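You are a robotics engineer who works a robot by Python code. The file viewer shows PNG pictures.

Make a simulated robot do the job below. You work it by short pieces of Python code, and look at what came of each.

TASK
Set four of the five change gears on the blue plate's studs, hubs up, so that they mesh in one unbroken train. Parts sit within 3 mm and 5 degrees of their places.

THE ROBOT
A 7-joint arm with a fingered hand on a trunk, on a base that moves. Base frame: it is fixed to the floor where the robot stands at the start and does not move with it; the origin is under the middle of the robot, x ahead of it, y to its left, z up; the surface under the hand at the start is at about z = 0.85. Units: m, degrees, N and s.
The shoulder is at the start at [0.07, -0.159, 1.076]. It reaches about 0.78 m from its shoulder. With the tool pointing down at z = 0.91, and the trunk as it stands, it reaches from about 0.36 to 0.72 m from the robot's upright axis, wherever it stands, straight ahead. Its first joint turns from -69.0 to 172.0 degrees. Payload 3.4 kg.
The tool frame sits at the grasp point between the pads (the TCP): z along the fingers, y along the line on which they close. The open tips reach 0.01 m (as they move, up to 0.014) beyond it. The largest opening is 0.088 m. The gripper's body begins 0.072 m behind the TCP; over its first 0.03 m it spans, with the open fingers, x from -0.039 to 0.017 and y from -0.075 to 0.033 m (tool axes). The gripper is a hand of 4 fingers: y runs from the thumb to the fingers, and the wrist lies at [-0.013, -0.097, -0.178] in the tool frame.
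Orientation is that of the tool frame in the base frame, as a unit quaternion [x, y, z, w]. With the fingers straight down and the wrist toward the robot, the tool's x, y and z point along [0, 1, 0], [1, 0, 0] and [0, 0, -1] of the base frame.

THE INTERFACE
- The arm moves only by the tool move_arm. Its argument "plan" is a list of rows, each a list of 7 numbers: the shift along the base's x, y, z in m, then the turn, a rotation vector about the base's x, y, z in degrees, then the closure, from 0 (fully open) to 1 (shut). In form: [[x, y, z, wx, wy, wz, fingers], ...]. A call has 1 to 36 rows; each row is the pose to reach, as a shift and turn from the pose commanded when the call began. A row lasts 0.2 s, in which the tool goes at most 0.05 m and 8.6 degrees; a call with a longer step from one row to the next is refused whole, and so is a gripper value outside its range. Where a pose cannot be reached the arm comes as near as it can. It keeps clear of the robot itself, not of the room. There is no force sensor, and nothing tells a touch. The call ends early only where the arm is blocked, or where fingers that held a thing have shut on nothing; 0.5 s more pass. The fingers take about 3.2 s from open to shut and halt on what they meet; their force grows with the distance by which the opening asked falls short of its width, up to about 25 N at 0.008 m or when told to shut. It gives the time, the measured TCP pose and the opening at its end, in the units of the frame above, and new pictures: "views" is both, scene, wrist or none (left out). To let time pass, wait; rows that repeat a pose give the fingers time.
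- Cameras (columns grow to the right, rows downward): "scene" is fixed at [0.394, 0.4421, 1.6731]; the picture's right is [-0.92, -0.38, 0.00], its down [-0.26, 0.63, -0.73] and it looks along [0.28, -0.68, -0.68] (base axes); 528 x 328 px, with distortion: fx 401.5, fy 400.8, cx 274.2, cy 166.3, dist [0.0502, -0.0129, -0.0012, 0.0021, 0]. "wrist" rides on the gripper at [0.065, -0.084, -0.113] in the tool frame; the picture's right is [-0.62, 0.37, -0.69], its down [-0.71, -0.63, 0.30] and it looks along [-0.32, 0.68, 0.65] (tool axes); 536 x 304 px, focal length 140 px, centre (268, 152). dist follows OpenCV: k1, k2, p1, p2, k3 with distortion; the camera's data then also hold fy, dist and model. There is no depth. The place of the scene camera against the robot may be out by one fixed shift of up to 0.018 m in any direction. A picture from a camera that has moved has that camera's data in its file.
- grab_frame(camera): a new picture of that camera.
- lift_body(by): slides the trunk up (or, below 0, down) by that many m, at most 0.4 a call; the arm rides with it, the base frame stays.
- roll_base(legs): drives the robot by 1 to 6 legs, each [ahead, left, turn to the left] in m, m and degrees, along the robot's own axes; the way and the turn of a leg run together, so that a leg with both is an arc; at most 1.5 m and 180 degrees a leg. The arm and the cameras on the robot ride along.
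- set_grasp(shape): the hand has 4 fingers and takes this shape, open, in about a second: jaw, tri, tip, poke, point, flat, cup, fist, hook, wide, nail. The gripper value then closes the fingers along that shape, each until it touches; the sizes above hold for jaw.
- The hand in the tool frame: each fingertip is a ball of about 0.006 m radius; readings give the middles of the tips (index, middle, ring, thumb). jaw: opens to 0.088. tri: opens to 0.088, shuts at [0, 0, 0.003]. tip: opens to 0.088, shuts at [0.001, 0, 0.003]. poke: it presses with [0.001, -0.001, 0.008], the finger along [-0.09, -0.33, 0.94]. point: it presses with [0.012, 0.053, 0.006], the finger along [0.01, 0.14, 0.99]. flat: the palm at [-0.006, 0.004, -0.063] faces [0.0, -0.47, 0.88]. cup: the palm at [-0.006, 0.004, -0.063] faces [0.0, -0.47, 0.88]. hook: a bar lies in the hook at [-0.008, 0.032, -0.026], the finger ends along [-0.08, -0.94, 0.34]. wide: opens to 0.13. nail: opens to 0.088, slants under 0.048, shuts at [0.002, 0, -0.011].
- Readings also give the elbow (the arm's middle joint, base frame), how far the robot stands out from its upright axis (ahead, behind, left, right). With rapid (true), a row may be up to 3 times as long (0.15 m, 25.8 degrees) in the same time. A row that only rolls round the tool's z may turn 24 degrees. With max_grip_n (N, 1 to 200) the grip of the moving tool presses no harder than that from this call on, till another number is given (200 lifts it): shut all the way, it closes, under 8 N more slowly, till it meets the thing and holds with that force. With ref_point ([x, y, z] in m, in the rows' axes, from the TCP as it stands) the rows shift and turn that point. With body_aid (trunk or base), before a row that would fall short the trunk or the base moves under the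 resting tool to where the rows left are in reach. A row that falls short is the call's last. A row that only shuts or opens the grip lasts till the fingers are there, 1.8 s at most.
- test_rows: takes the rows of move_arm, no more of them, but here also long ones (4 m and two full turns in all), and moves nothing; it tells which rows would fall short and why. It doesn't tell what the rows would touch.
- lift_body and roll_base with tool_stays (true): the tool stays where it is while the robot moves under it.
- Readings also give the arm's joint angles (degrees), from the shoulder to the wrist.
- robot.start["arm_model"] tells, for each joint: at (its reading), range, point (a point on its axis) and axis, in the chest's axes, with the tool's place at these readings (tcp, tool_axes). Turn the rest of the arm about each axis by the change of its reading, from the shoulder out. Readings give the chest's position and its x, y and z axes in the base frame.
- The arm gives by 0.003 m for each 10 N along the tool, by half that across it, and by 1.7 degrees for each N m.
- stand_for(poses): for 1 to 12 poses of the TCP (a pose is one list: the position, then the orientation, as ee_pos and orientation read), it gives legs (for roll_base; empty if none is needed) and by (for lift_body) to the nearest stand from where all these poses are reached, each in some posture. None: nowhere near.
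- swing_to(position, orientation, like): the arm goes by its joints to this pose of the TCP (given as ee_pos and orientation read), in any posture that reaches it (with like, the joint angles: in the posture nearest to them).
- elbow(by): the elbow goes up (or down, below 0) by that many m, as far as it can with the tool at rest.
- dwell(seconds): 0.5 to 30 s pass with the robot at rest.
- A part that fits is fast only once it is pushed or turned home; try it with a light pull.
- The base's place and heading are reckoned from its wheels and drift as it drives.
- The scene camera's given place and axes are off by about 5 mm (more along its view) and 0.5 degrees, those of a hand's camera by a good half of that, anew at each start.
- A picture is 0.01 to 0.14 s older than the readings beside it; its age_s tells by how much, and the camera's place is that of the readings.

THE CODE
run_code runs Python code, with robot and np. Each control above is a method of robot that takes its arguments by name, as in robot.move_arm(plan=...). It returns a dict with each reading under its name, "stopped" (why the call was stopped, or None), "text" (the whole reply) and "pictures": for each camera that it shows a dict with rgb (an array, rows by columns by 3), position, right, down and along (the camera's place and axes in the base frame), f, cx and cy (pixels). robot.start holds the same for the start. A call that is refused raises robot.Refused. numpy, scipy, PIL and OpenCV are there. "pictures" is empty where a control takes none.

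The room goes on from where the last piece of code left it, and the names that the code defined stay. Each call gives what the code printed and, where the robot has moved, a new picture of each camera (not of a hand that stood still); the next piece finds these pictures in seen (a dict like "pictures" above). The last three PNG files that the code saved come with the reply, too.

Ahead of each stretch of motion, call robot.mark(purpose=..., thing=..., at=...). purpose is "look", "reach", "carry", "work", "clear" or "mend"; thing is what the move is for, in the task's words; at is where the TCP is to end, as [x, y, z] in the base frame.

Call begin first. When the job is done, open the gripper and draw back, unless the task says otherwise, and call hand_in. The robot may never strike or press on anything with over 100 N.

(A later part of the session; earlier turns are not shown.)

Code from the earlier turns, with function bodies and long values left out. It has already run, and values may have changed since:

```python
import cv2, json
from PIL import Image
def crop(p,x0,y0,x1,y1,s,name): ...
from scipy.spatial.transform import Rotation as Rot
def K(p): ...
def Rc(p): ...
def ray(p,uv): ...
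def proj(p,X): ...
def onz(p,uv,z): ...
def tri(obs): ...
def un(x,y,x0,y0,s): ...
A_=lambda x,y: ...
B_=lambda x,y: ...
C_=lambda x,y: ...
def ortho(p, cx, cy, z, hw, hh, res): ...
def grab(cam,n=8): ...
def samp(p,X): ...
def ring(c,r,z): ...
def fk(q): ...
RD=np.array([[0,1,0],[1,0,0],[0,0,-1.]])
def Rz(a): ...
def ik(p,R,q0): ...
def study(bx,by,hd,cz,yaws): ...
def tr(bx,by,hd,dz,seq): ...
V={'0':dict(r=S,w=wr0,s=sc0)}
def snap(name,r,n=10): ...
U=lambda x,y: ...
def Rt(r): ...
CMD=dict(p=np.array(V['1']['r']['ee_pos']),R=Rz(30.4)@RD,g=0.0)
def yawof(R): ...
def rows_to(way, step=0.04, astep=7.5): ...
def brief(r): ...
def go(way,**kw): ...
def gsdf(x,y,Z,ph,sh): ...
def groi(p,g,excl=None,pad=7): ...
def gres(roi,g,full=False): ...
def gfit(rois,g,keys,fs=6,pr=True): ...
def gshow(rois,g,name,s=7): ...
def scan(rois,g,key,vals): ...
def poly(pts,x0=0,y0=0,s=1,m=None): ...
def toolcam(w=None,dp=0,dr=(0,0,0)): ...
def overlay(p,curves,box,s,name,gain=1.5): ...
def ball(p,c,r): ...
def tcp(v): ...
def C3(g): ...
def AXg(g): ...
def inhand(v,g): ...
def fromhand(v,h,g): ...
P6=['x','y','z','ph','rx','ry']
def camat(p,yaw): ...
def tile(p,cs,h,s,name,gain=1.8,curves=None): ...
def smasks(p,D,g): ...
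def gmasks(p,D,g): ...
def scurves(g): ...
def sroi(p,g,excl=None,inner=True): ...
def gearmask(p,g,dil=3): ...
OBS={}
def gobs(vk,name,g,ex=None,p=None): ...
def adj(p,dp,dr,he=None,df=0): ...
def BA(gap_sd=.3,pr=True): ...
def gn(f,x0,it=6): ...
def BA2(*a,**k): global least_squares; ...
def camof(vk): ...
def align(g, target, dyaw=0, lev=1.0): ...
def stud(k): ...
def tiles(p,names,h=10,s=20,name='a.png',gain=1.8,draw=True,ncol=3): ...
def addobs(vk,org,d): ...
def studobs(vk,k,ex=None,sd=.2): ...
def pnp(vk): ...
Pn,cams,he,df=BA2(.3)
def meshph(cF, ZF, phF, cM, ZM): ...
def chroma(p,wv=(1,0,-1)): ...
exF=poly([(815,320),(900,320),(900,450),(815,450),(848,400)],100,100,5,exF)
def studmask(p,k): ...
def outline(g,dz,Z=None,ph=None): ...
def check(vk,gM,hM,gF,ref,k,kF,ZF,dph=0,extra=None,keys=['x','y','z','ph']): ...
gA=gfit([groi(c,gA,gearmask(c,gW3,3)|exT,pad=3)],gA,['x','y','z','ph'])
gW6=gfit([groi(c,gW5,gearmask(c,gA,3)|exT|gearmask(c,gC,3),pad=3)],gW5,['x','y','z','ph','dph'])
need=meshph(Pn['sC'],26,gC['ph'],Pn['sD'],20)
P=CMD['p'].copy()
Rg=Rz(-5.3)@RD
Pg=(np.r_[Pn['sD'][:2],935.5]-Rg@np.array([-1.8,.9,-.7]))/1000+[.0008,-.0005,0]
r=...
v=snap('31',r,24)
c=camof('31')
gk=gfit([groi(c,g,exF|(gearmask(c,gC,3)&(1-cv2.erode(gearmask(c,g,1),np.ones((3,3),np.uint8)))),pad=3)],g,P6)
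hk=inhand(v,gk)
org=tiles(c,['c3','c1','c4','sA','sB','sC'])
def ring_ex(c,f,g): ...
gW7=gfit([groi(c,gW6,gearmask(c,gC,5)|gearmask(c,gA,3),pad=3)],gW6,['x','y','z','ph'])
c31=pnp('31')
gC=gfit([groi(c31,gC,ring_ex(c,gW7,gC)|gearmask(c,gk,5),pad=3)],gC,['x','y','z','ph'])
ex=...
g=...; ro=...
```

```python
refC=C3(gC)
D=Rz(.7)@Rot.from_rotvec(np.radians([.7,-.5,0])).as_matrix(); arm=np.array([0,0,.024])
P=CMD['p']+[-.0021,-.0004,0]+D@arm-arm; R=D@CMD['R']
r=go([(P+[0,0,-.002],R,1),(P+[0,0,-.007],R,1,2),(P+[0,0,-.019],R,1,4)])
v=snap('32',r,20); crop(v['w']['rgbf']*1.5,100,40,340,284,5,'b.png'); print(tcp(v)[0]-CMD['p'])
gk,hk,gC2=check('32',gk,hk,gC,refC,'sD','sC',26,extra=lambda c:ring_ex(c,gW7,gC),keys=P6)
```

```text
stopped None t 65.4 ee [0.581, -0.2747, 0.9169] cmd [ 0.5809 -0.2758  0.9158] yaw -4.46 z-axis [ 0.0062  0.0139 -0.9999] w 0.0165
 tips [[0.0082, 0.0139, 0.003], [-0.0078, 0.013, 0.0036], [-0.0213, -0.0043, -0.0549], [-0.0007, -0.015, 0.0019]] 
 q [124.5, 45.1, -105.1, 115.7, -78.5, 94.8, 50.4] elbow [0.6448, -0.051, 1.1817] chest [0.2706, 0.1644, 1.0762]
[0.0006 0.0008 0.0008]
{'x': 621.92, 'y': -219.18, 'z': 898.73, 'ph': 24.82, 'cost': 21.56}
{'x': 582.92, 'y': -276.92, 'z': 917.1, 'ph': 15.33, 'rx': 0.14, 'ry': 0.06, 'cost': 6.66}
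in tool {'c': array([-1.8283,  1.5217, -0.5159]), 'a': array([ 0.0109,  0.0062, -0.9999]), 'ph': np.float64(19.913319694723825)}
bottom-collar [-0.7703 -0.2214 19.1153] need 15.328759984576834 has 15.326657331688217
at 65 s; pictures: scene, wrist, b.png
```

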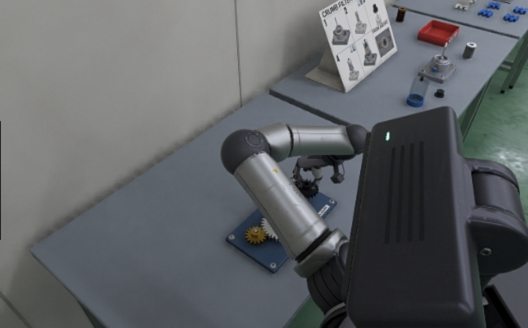

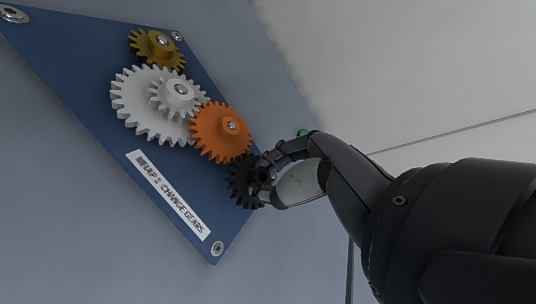

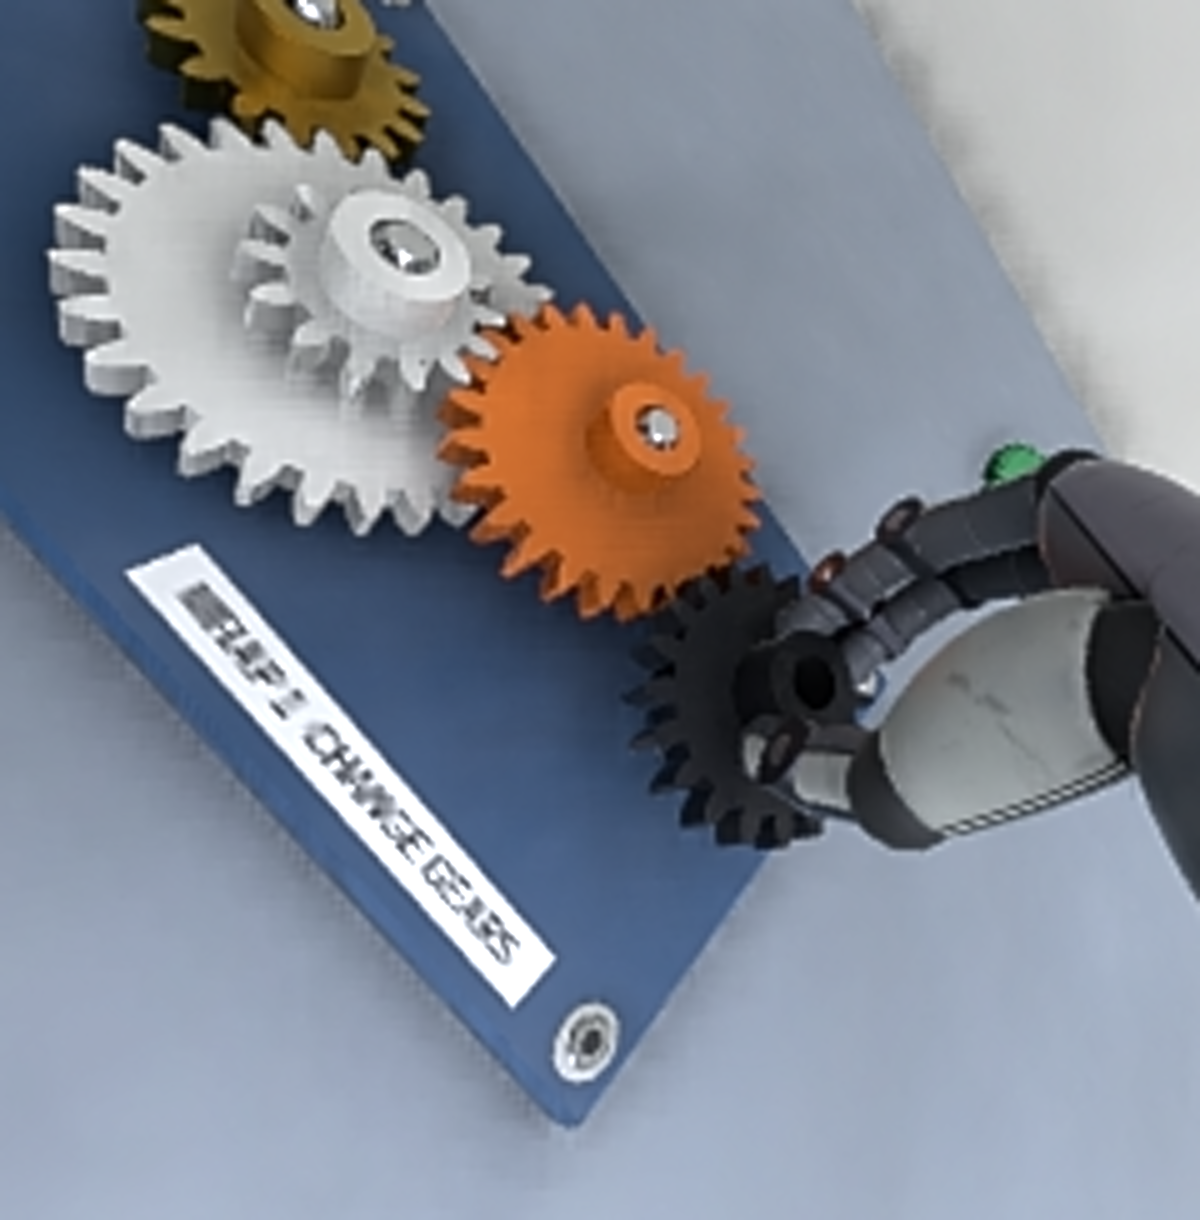

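```python
P=CMD['p']+[.0003,0,0]; R=CMD['R']
r=go([(P+[0,0,-.0125],R,1,5)])
v=snap('33',r,16)
gk,hk,gC2=check('33',gk,hk,gC2,refC,'sD','sC',26,extra=lambda c:ring_ex(c,gW7,gC))
left=gk['z']-gC2['z']; print('left',left)
if left<7.5:
    r=go([(CMD['p']+[0,0,-(left-.1)/1000],R,1,2)])
    v=snap('34',r,16)
    gk,hk,gC2=check('34',gk,hk,gC2,refC,'sD','sC',26,extra=lambda c:ring_ex(c,gW7,gC))
crop(v['w']['rgbf']*1.5,100,20,340,264,5,'b.png')
```

```text
stopped None t 66.8 ee [0.581, -0.2746, 0.9047] cmd [ 0.5812 -0.2758  0.9033] yaw -4.46 z-axis [ 0.0062  0.0139 -0.9999] w 0.0168
 tips [[0.0069, 0.0137, 0.0027], [-0.0078, 0.013, 0.0036], [-0.0213, -0.0043, -0.0549], [-0.0007, -0.015, 0.0019]] 
 q [124.4, 45.8, -103.1, 116.0, -77.6, 93.4, 49.0] elbow [0.6447, -0.0543, 1.1822] chest [0.2708, 0.1641, 1.0762]
{'x': 621.8, 'y': -219.96, 'z': 899.6, 'ph': 25.2, 'cost': 21.88}
{'x': 583.18, 'y': -277.52, 'z': 905.42, 'ph': 13.54, 'cost': 7.64}
in tool {'c': array([-2.4062,  1.707 , -0.4833]), 'a': array([ 0.0112,  0.0053, -0.9999]), 'ph': np.float64(18.045135798400423)}
bottom-collar [-0.3618 -0.1082  6.5614] need 14.842692515099543 has 13.53833224744481
left 5.8165865088330975
stopped None t 67.5 ee [0.5813, -0.2737, 0.8988] cmd [ 0.5812 -0.2758  0.8976] yaw -4.46 z-axis [ 0.0062  0.0139 -0.9999] w 0.0172
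 tips [[0.0069, 0.0137, 0.0027], [-0.0078, 0.013, 0.0036], [-0.0213, -0.0043, -0.0549], [0.0015, -0.0142, 0.0019]] 
 q [124.4, 46.3, -102.4, 115.8, -77.2, 93.0, 48.5] elbow [0.6438, -0.0582, 1.1788] chest [0.2704, 0.164, 1.0774]
{'x': 622.72, 'y': -219.23, 'z': 898.59, 'ph': 25.47, 'cost': 20.03}
{'x': 584.94, 'y': -278.23, 'z': 896.95, 'ph': 11.97, 'cost': 11.58}
in tool {'c': array([-3.3698,  3.0454,  2.0064]), 'a': array([ 0.0136,  0.0063, -0.9999]), 'ph': np.float64(16.432935493697382)}
bottom-collar [ 0.4753 -1.5443 -0.8919] need 14.48798443811068 has 11.971386888067235
at 67 s; pictures: scene, wrist, b.png
```

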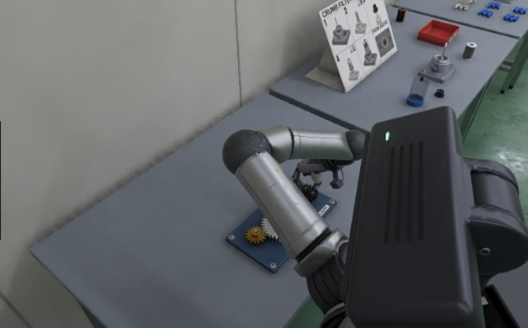

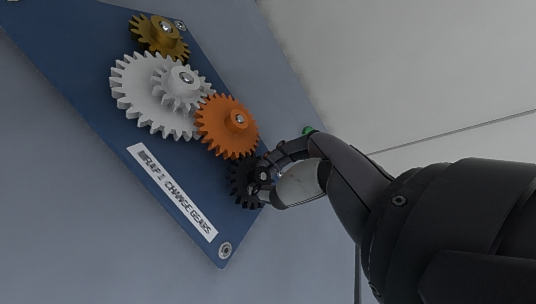

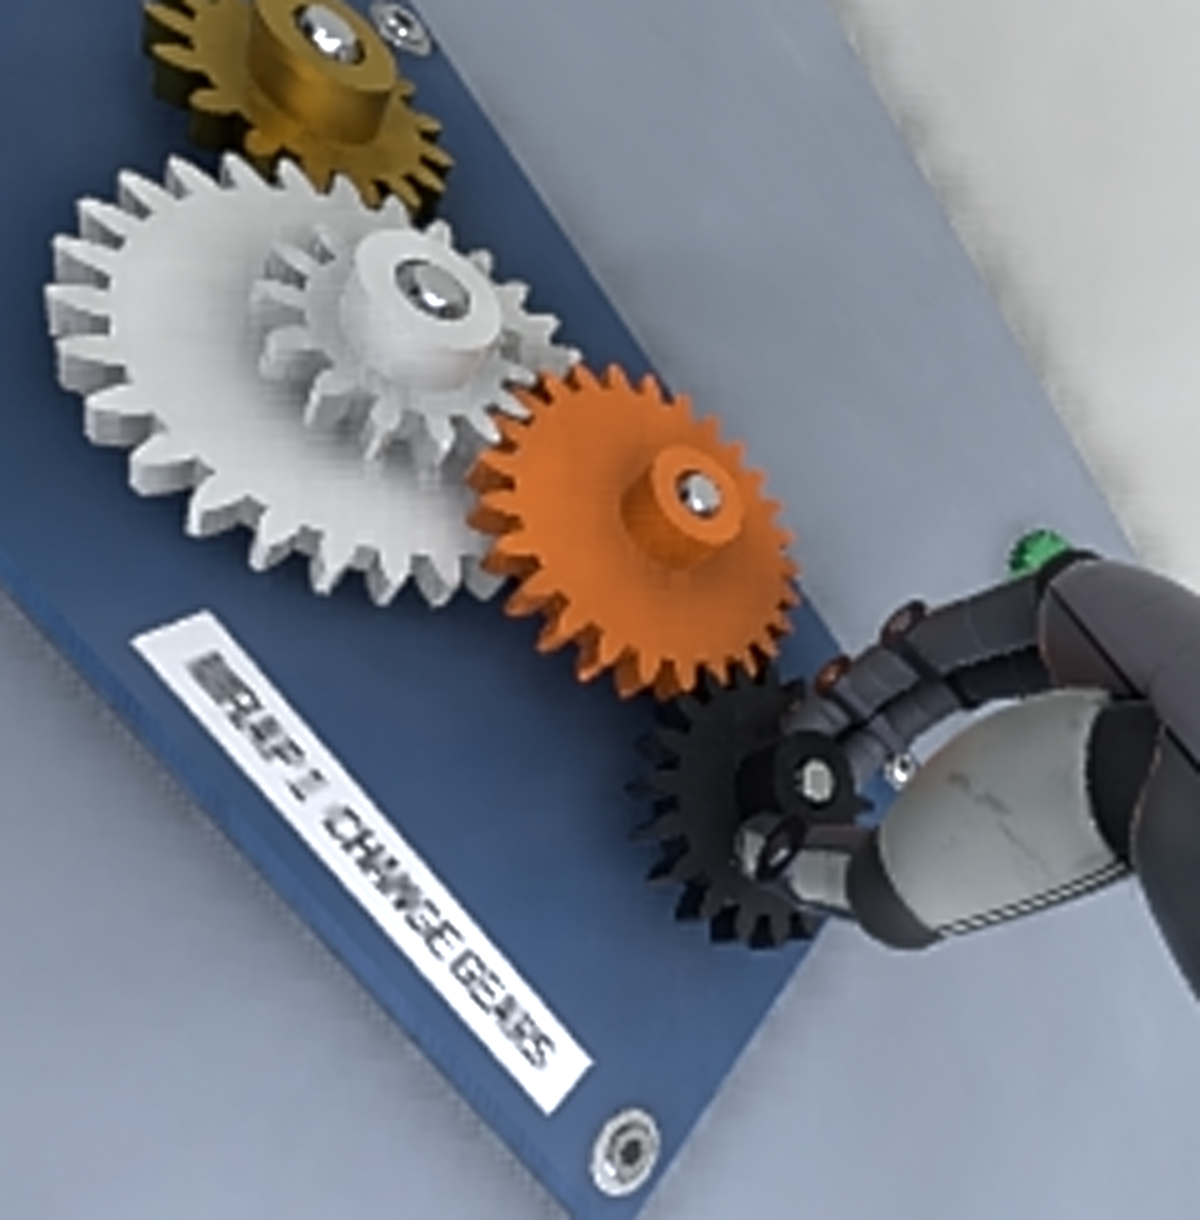

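```python
P=CMD['p'].copy(); R=CMD['R']
robot.mark(purpose='clear',thing='black change gear',at=[0.57,-0.30,1.02])
r=go([(P,R,.55),(P+[0,0,.018],R,.5),(P+[0,-.003,.045],-5,.4),((.57,-.30,1.02),-5,0.0,5)])
v=snap('35',r,24); c=camof('35'); crop(v['w']['rgbf']*1.5,60,40,290,250,5,'a.png')
F={'A':dict(gA,z=887.5),'B':dict(gW7,z=899.5),'C':dict(gC2,z=899.5),'D':dict(gk,z=899.5)}
for k in F: F[k].update(x=Pn['s'+k][0],y=Pn['s'+k][1],rx=0,ry=0)
for k in F:
    ex=sum(gearmask(c,F[j],3)&((1-gearmask(c,F[k],1)) if k=='C' else 1) for j in F if j!=k)
    F[k]=gfit([groi(c,F[k],ex,pad=3)],F[k],P6+(['dph'] if k=='B' else []))
for a,b,Z,ph in[('B','A',30,F['B']['ph']),('B','C',14,F['B']['ph']+F['B']['dph']),('C','D',26,F['C']['ph'])]:
    Pp=360/F[b]['Z']; print(a,b,'distance %.1f'%np.linalg.norm((C3(F[a])-C3(F[b]))[:2]),'phase off %.1f'%((F[b]['ph']-meshph(C3(F[a]),Z,ph,C3(F[b]),F[b]['Z'])+Pp/2)%Pp-Pp/2))
c2=dict(c,rgb=np.clip(c['rgbf']*1.6,0,255).astype(np.uint8)); Image.fromarray(ortho(c2,.615,-.19,.88,.16,.11,.0003)).save('b.png')
crop(v['s'],0,0,528,328,2.5,'c.png')
```

```text
stopped None t 70.4 ee [0.5686, -0.298, 1.0226] cmd [ 0.57 -0.3   1.02] yaw -5.11 z-axis [ 0.0016  0.0042 -1.    ] w 0.0818
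 tips [[0.0066, 0.047, 0.0026], [-0.0072, 0.0497, 0.0031], [-0.0211, -0.0067, -0.0467], [0.0005, -0.0501, 0.0012]] 
 q [138.9, 39.8, -124.8, 105.9, -91.8, 98.2, 60.9] elbow [0.6116, -0.0475, 1.2393] chest [0.27, 0.1647, 1.0767]
{'x': 652.5, 'y': -106.53, 'z': 887.74, 'ph': 17.75, 'rx': 0.29, 'ry': -0.71, 'cost': 16.5}
{'x': 609.77, 'y': -160.64, 'z': 900.15, 'ph': 3.17, 'rx': -0.08, 'ry': -0.57, 'dph': 23.93, 'cost': 19.7}
{'x': 621.42, 'y': -219.68, 'z': 901.54, 'ph': 25.55, 'rx': 0.27, 'ry': 0.17, 'cost': 22.11}
{'x': 584.09, 'y': -277.9, 'z': 895.32, 'ph': 13.39, 'rx': 0.14, 'ry': -1.38, 'cost': 7.89}
B A distance 68.9 phase off -1.2
B C distance 60.2 phase off 2.2
C D distance 69.2 phase off -4.3
at 70 s; pictures: scene, wrist, a.png, b.png, c.png
```

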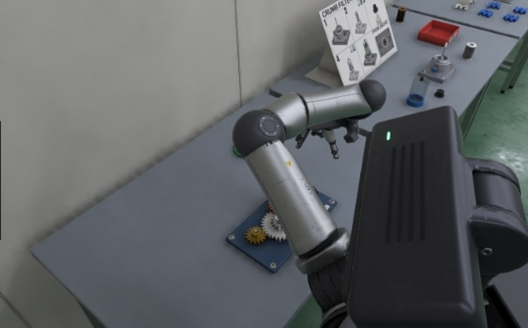

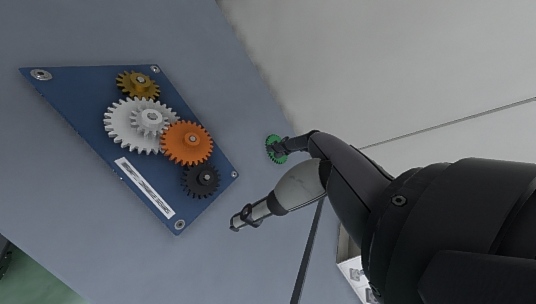

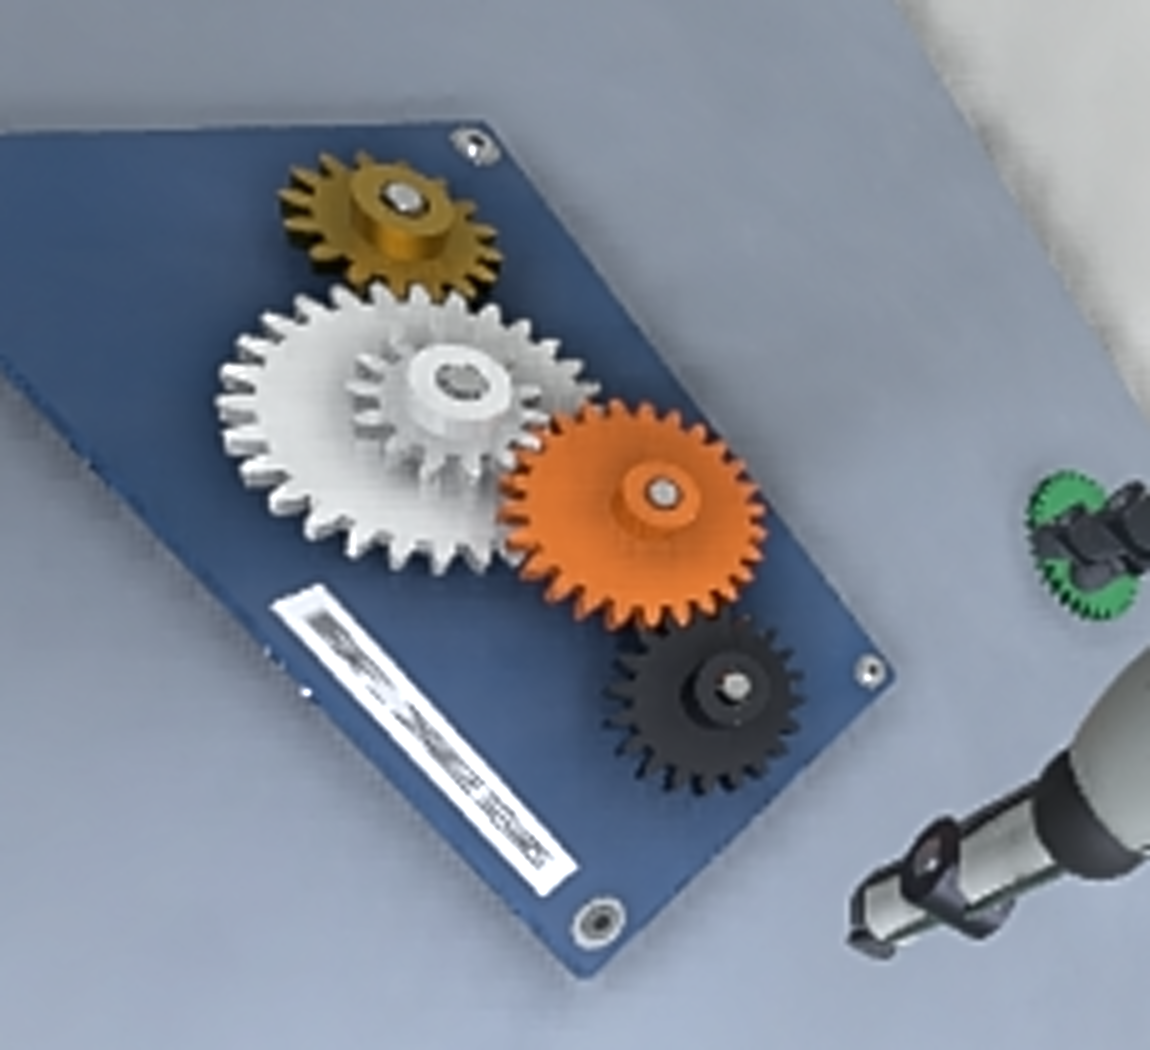

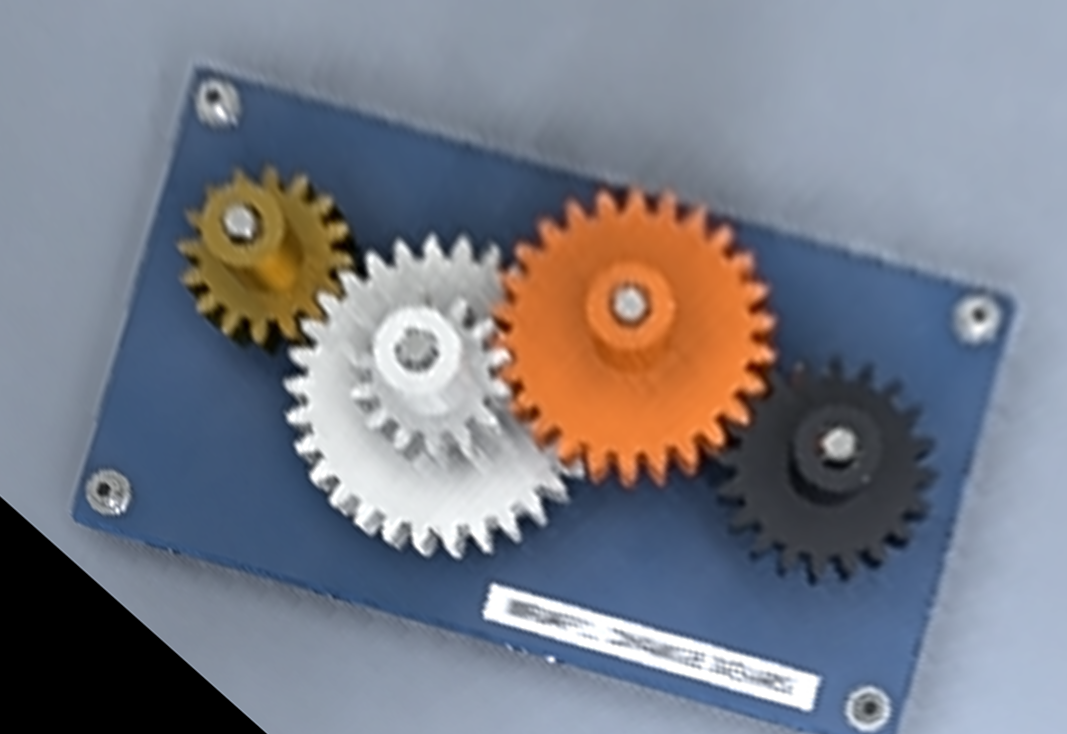

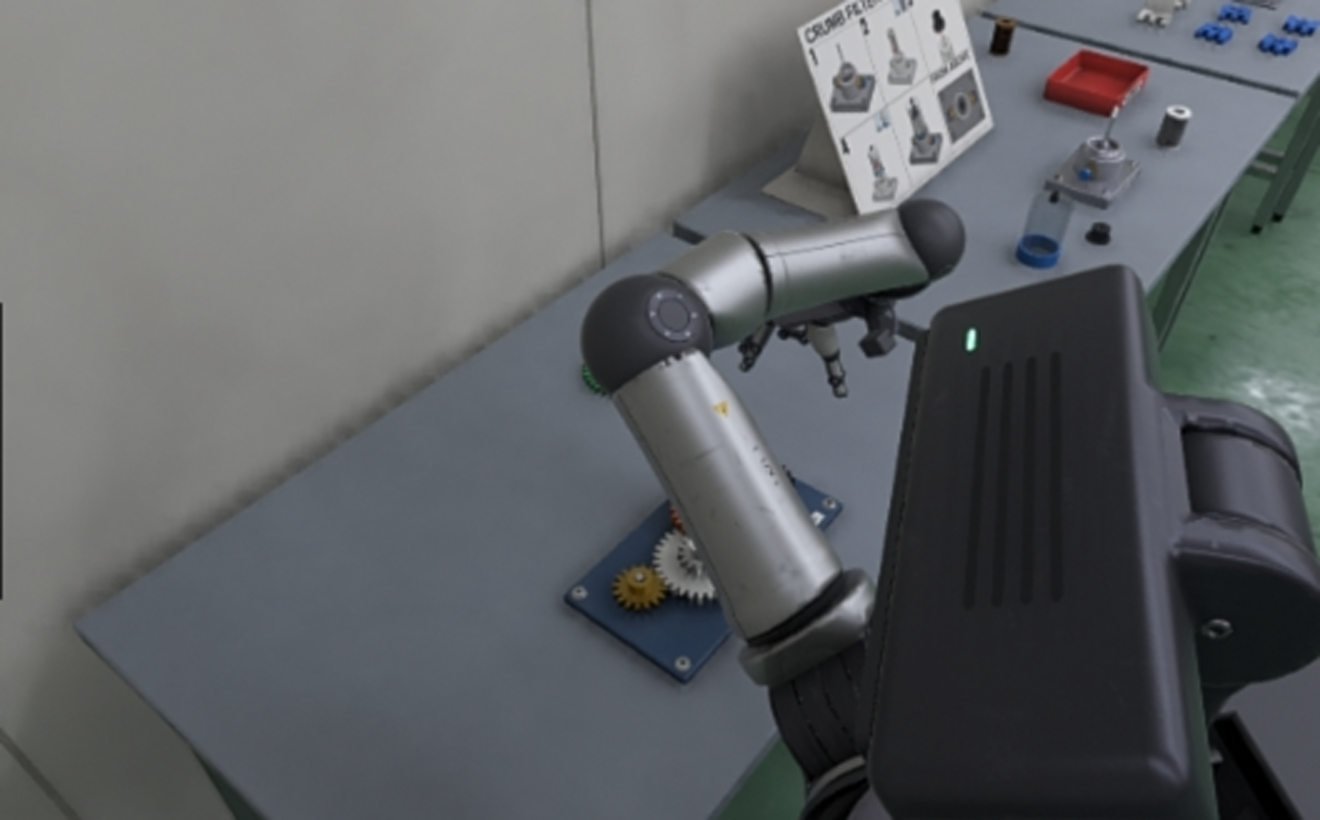

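```python
d=C3(F['B'])[:2]-Pn['sB'][:2]
for k in 'ACD':
    g=dict(F[k],x=Pn['s'+k][0]+d[0],y=Pn['s'+k][1]+d[1],z=Pn['s'+k][2]-2,rx=0,ry=0)
    ex=sum(gearmask(c,F[j],3)&((1-gearmask(c,F[k],1)) if k=='C' else 1) for j in F if j!=k)
    g=gfit([groi(c,g,ex,pad=3)],g,['z','ph','add','ded','wp','wt','wr','hub']); print(k,'height over its seat %.1f'%(g['z']-24-Pn['s'+k+'c'][2]))
org=tiles(c,['sA','sB','sC','sD'],h=12,s=20,ncol=2,draw=False,gain=1.6)
crop(c['rgbf']**.6*12,170,140,230,205,14,'b.png')
```

```text
{'z': 887.67, 'ph': 18.13, 'add': 2.71, 'ded': 3.73, 'wp': 2.37, 'wt': 1.08, 'wr': 2.58, 'hub': 11.96, 'cost': 18.21}
A height over its seat 0.3
{'z': 901.74, 'ph': 25.4, 'add': 2.78, 'ded': 3.83, 'wp': 2.32, 'wt': 0.91, 'wr': 3.04, 'hub': 11.79, 'cost': 20.88}
C height over its seat 2.3
{'z': 899.79, 'ph': 13.21, 'add': 2.19, 'ded': 4.09, 'wp': 1.67, 'wt': 0.42, 'wr': 2.44, 'hub': 11.7, 'cost': 8.4}
D height over its seat 0.4
{'sA': [253.0, 254.0], 'sB': [729.0, 248.0], 'sC': [251.0, 728.0], 'sD': [737.0, 721.0]}
at 70 s; pictures: a.png, b.png
```

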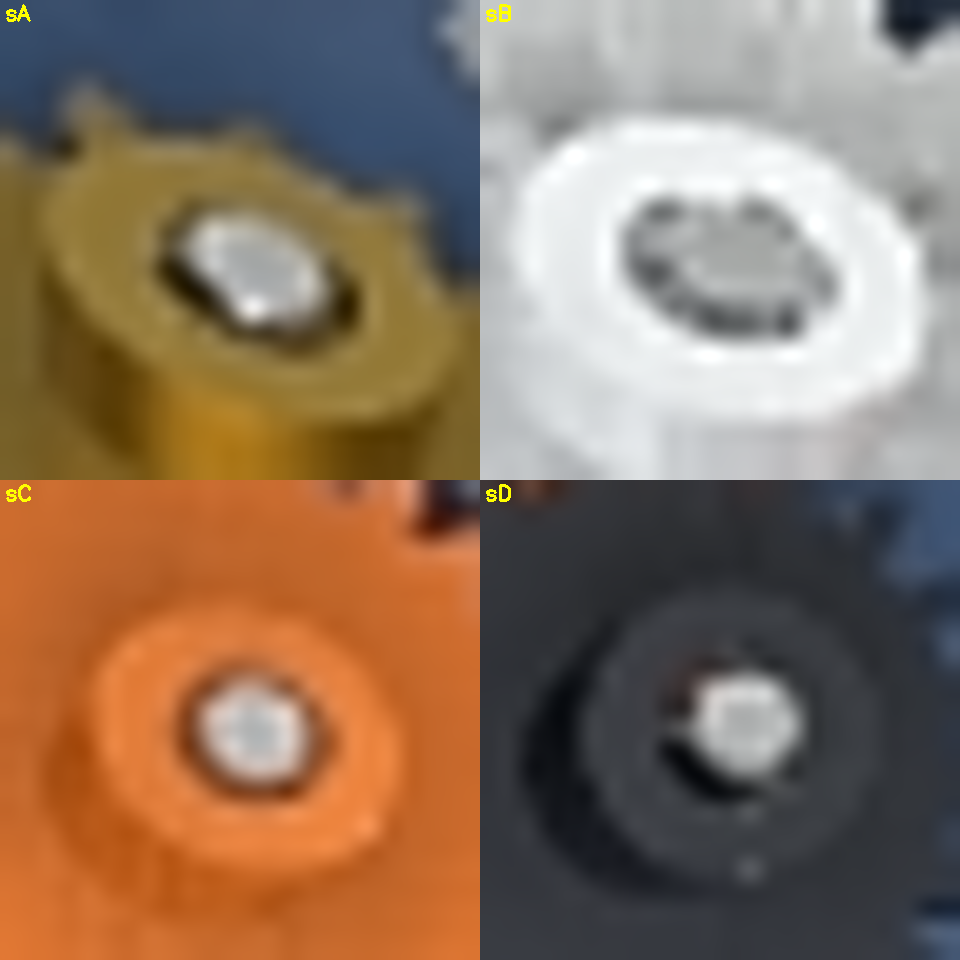

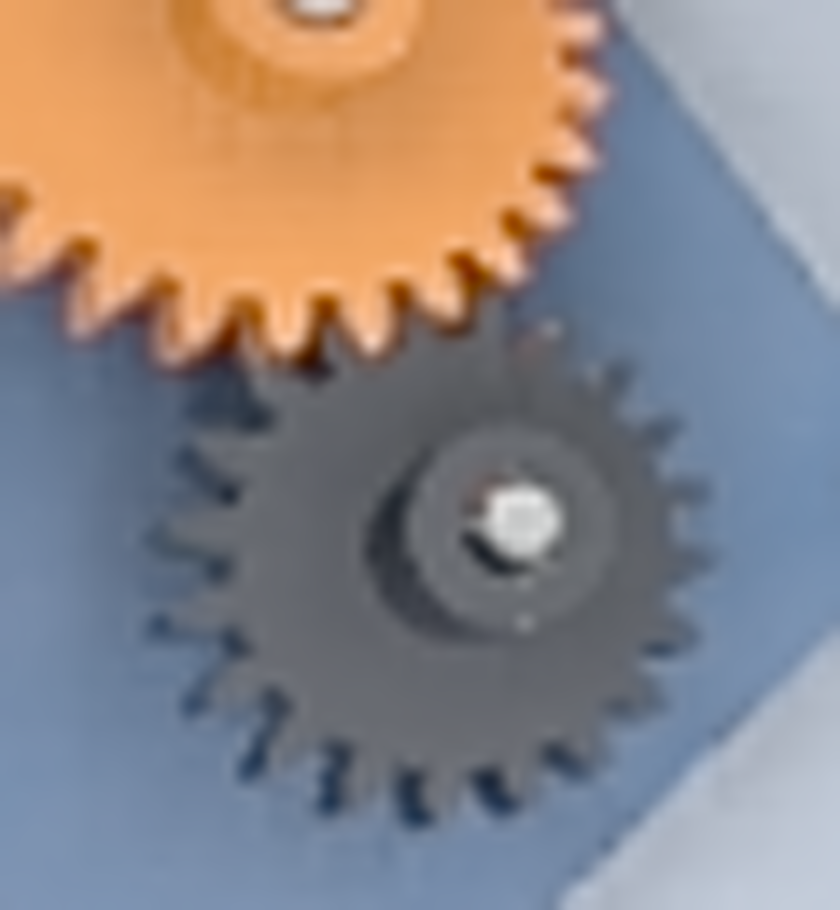

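```python
addobs('35',org,{'sA':(257,262,.3),'sB':(733,254,.35),'sC':(254,731,.25),'sD':(747,723,.25)})
def dark(c,n):
    u=proj(c,Pn[n]/1000); X,Y=np.meshgrid(np.arange(-12,13)+int(u[0]),np.arange(-12,13)+int(u[1]))
    W=onz(c,np.c_[X.ravel(),Y.ravel()],Pn[n][2]/1000)*1000; I=c['rgbf'][Y,X].mean(-1).ravel(); ctr=Pn[n]
    for i in range(4):
        m=np.linalg.norm(W-ctr,axis=1)<3.2; w=np.clip((I[m].min()+I[m].max())/2-I,0,None)*m; ctr=(W*w[:,None]).sum(0)/w.sum()
    return proj(c,ctr/1000)
for n in('c1','c2','c3','c4'): OBS['35',n]=(dark(c,n),.6 if n=='c3' else .3)
c35=pnp('35')
for k in 'ABCD':
    g=dict(F[k],x=Pn['s'+k][0],y=Pn['s'+k][1],z=Pn['s'+k][2]-2,rx=0,ry=0)
    ex=sum(gearmask(c,F[j],3)&((1-gearmask(c,F[k],1)) if k=='C' else 1) for j in F if j!=k)
    g=gfit([groi(c35,g,ex,pad=3)],g,['z','ph','add','ded','wp','wt','wr','hub'],pr=False); print(k,'height over its seat %.1f'%(g['z']-(36 if k=='B' else 24)-Pn['s'+k+'c'][2]))
s_now=grab('scene',10)
Image.fromarray(np.clip(cv2.resize(np.hstack([p['rgbf'][185:235,255:295] for p in(V['28']['s'],V['30']['s'],s_now)]),None,fx=10,fy=10,interpolation=cv2.INTER_CUBIC)*1.5,0,255).astype(np.uint8)).save('a.png')
```

```text
pnp [-0.1392  0.288   0.1742  0.0783  0.0292 -0.049 ] {'sA': [0.19, -0.06], 'sB': [0.22, -0.06], 'sC': [0.18, -0.0], 'sD': [-0.12, -0.04], 'c1': [-0.24, 0.09], 'c2': [-0.05, -0.09], 'c3': [-0.79, 0.03], 'c4': [-0.05, 0.24]}
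A height over its seat -0.3
B height over its seat -0.3
C height over its seat 0.7
D height over its seat -1.2
at 70 s; pictures: a.png
```

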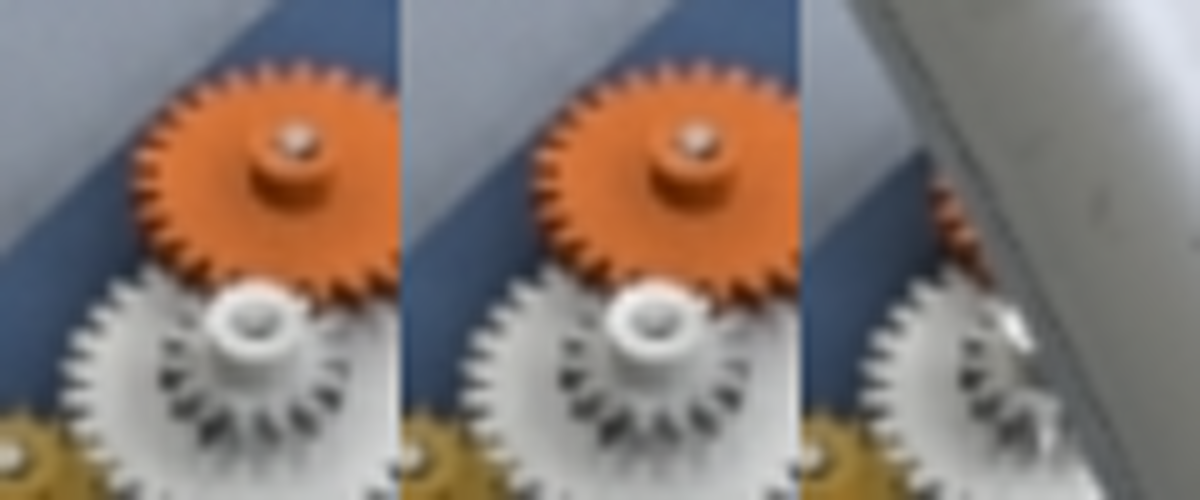

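Request:
hand_in()

```text
Handed in.
```

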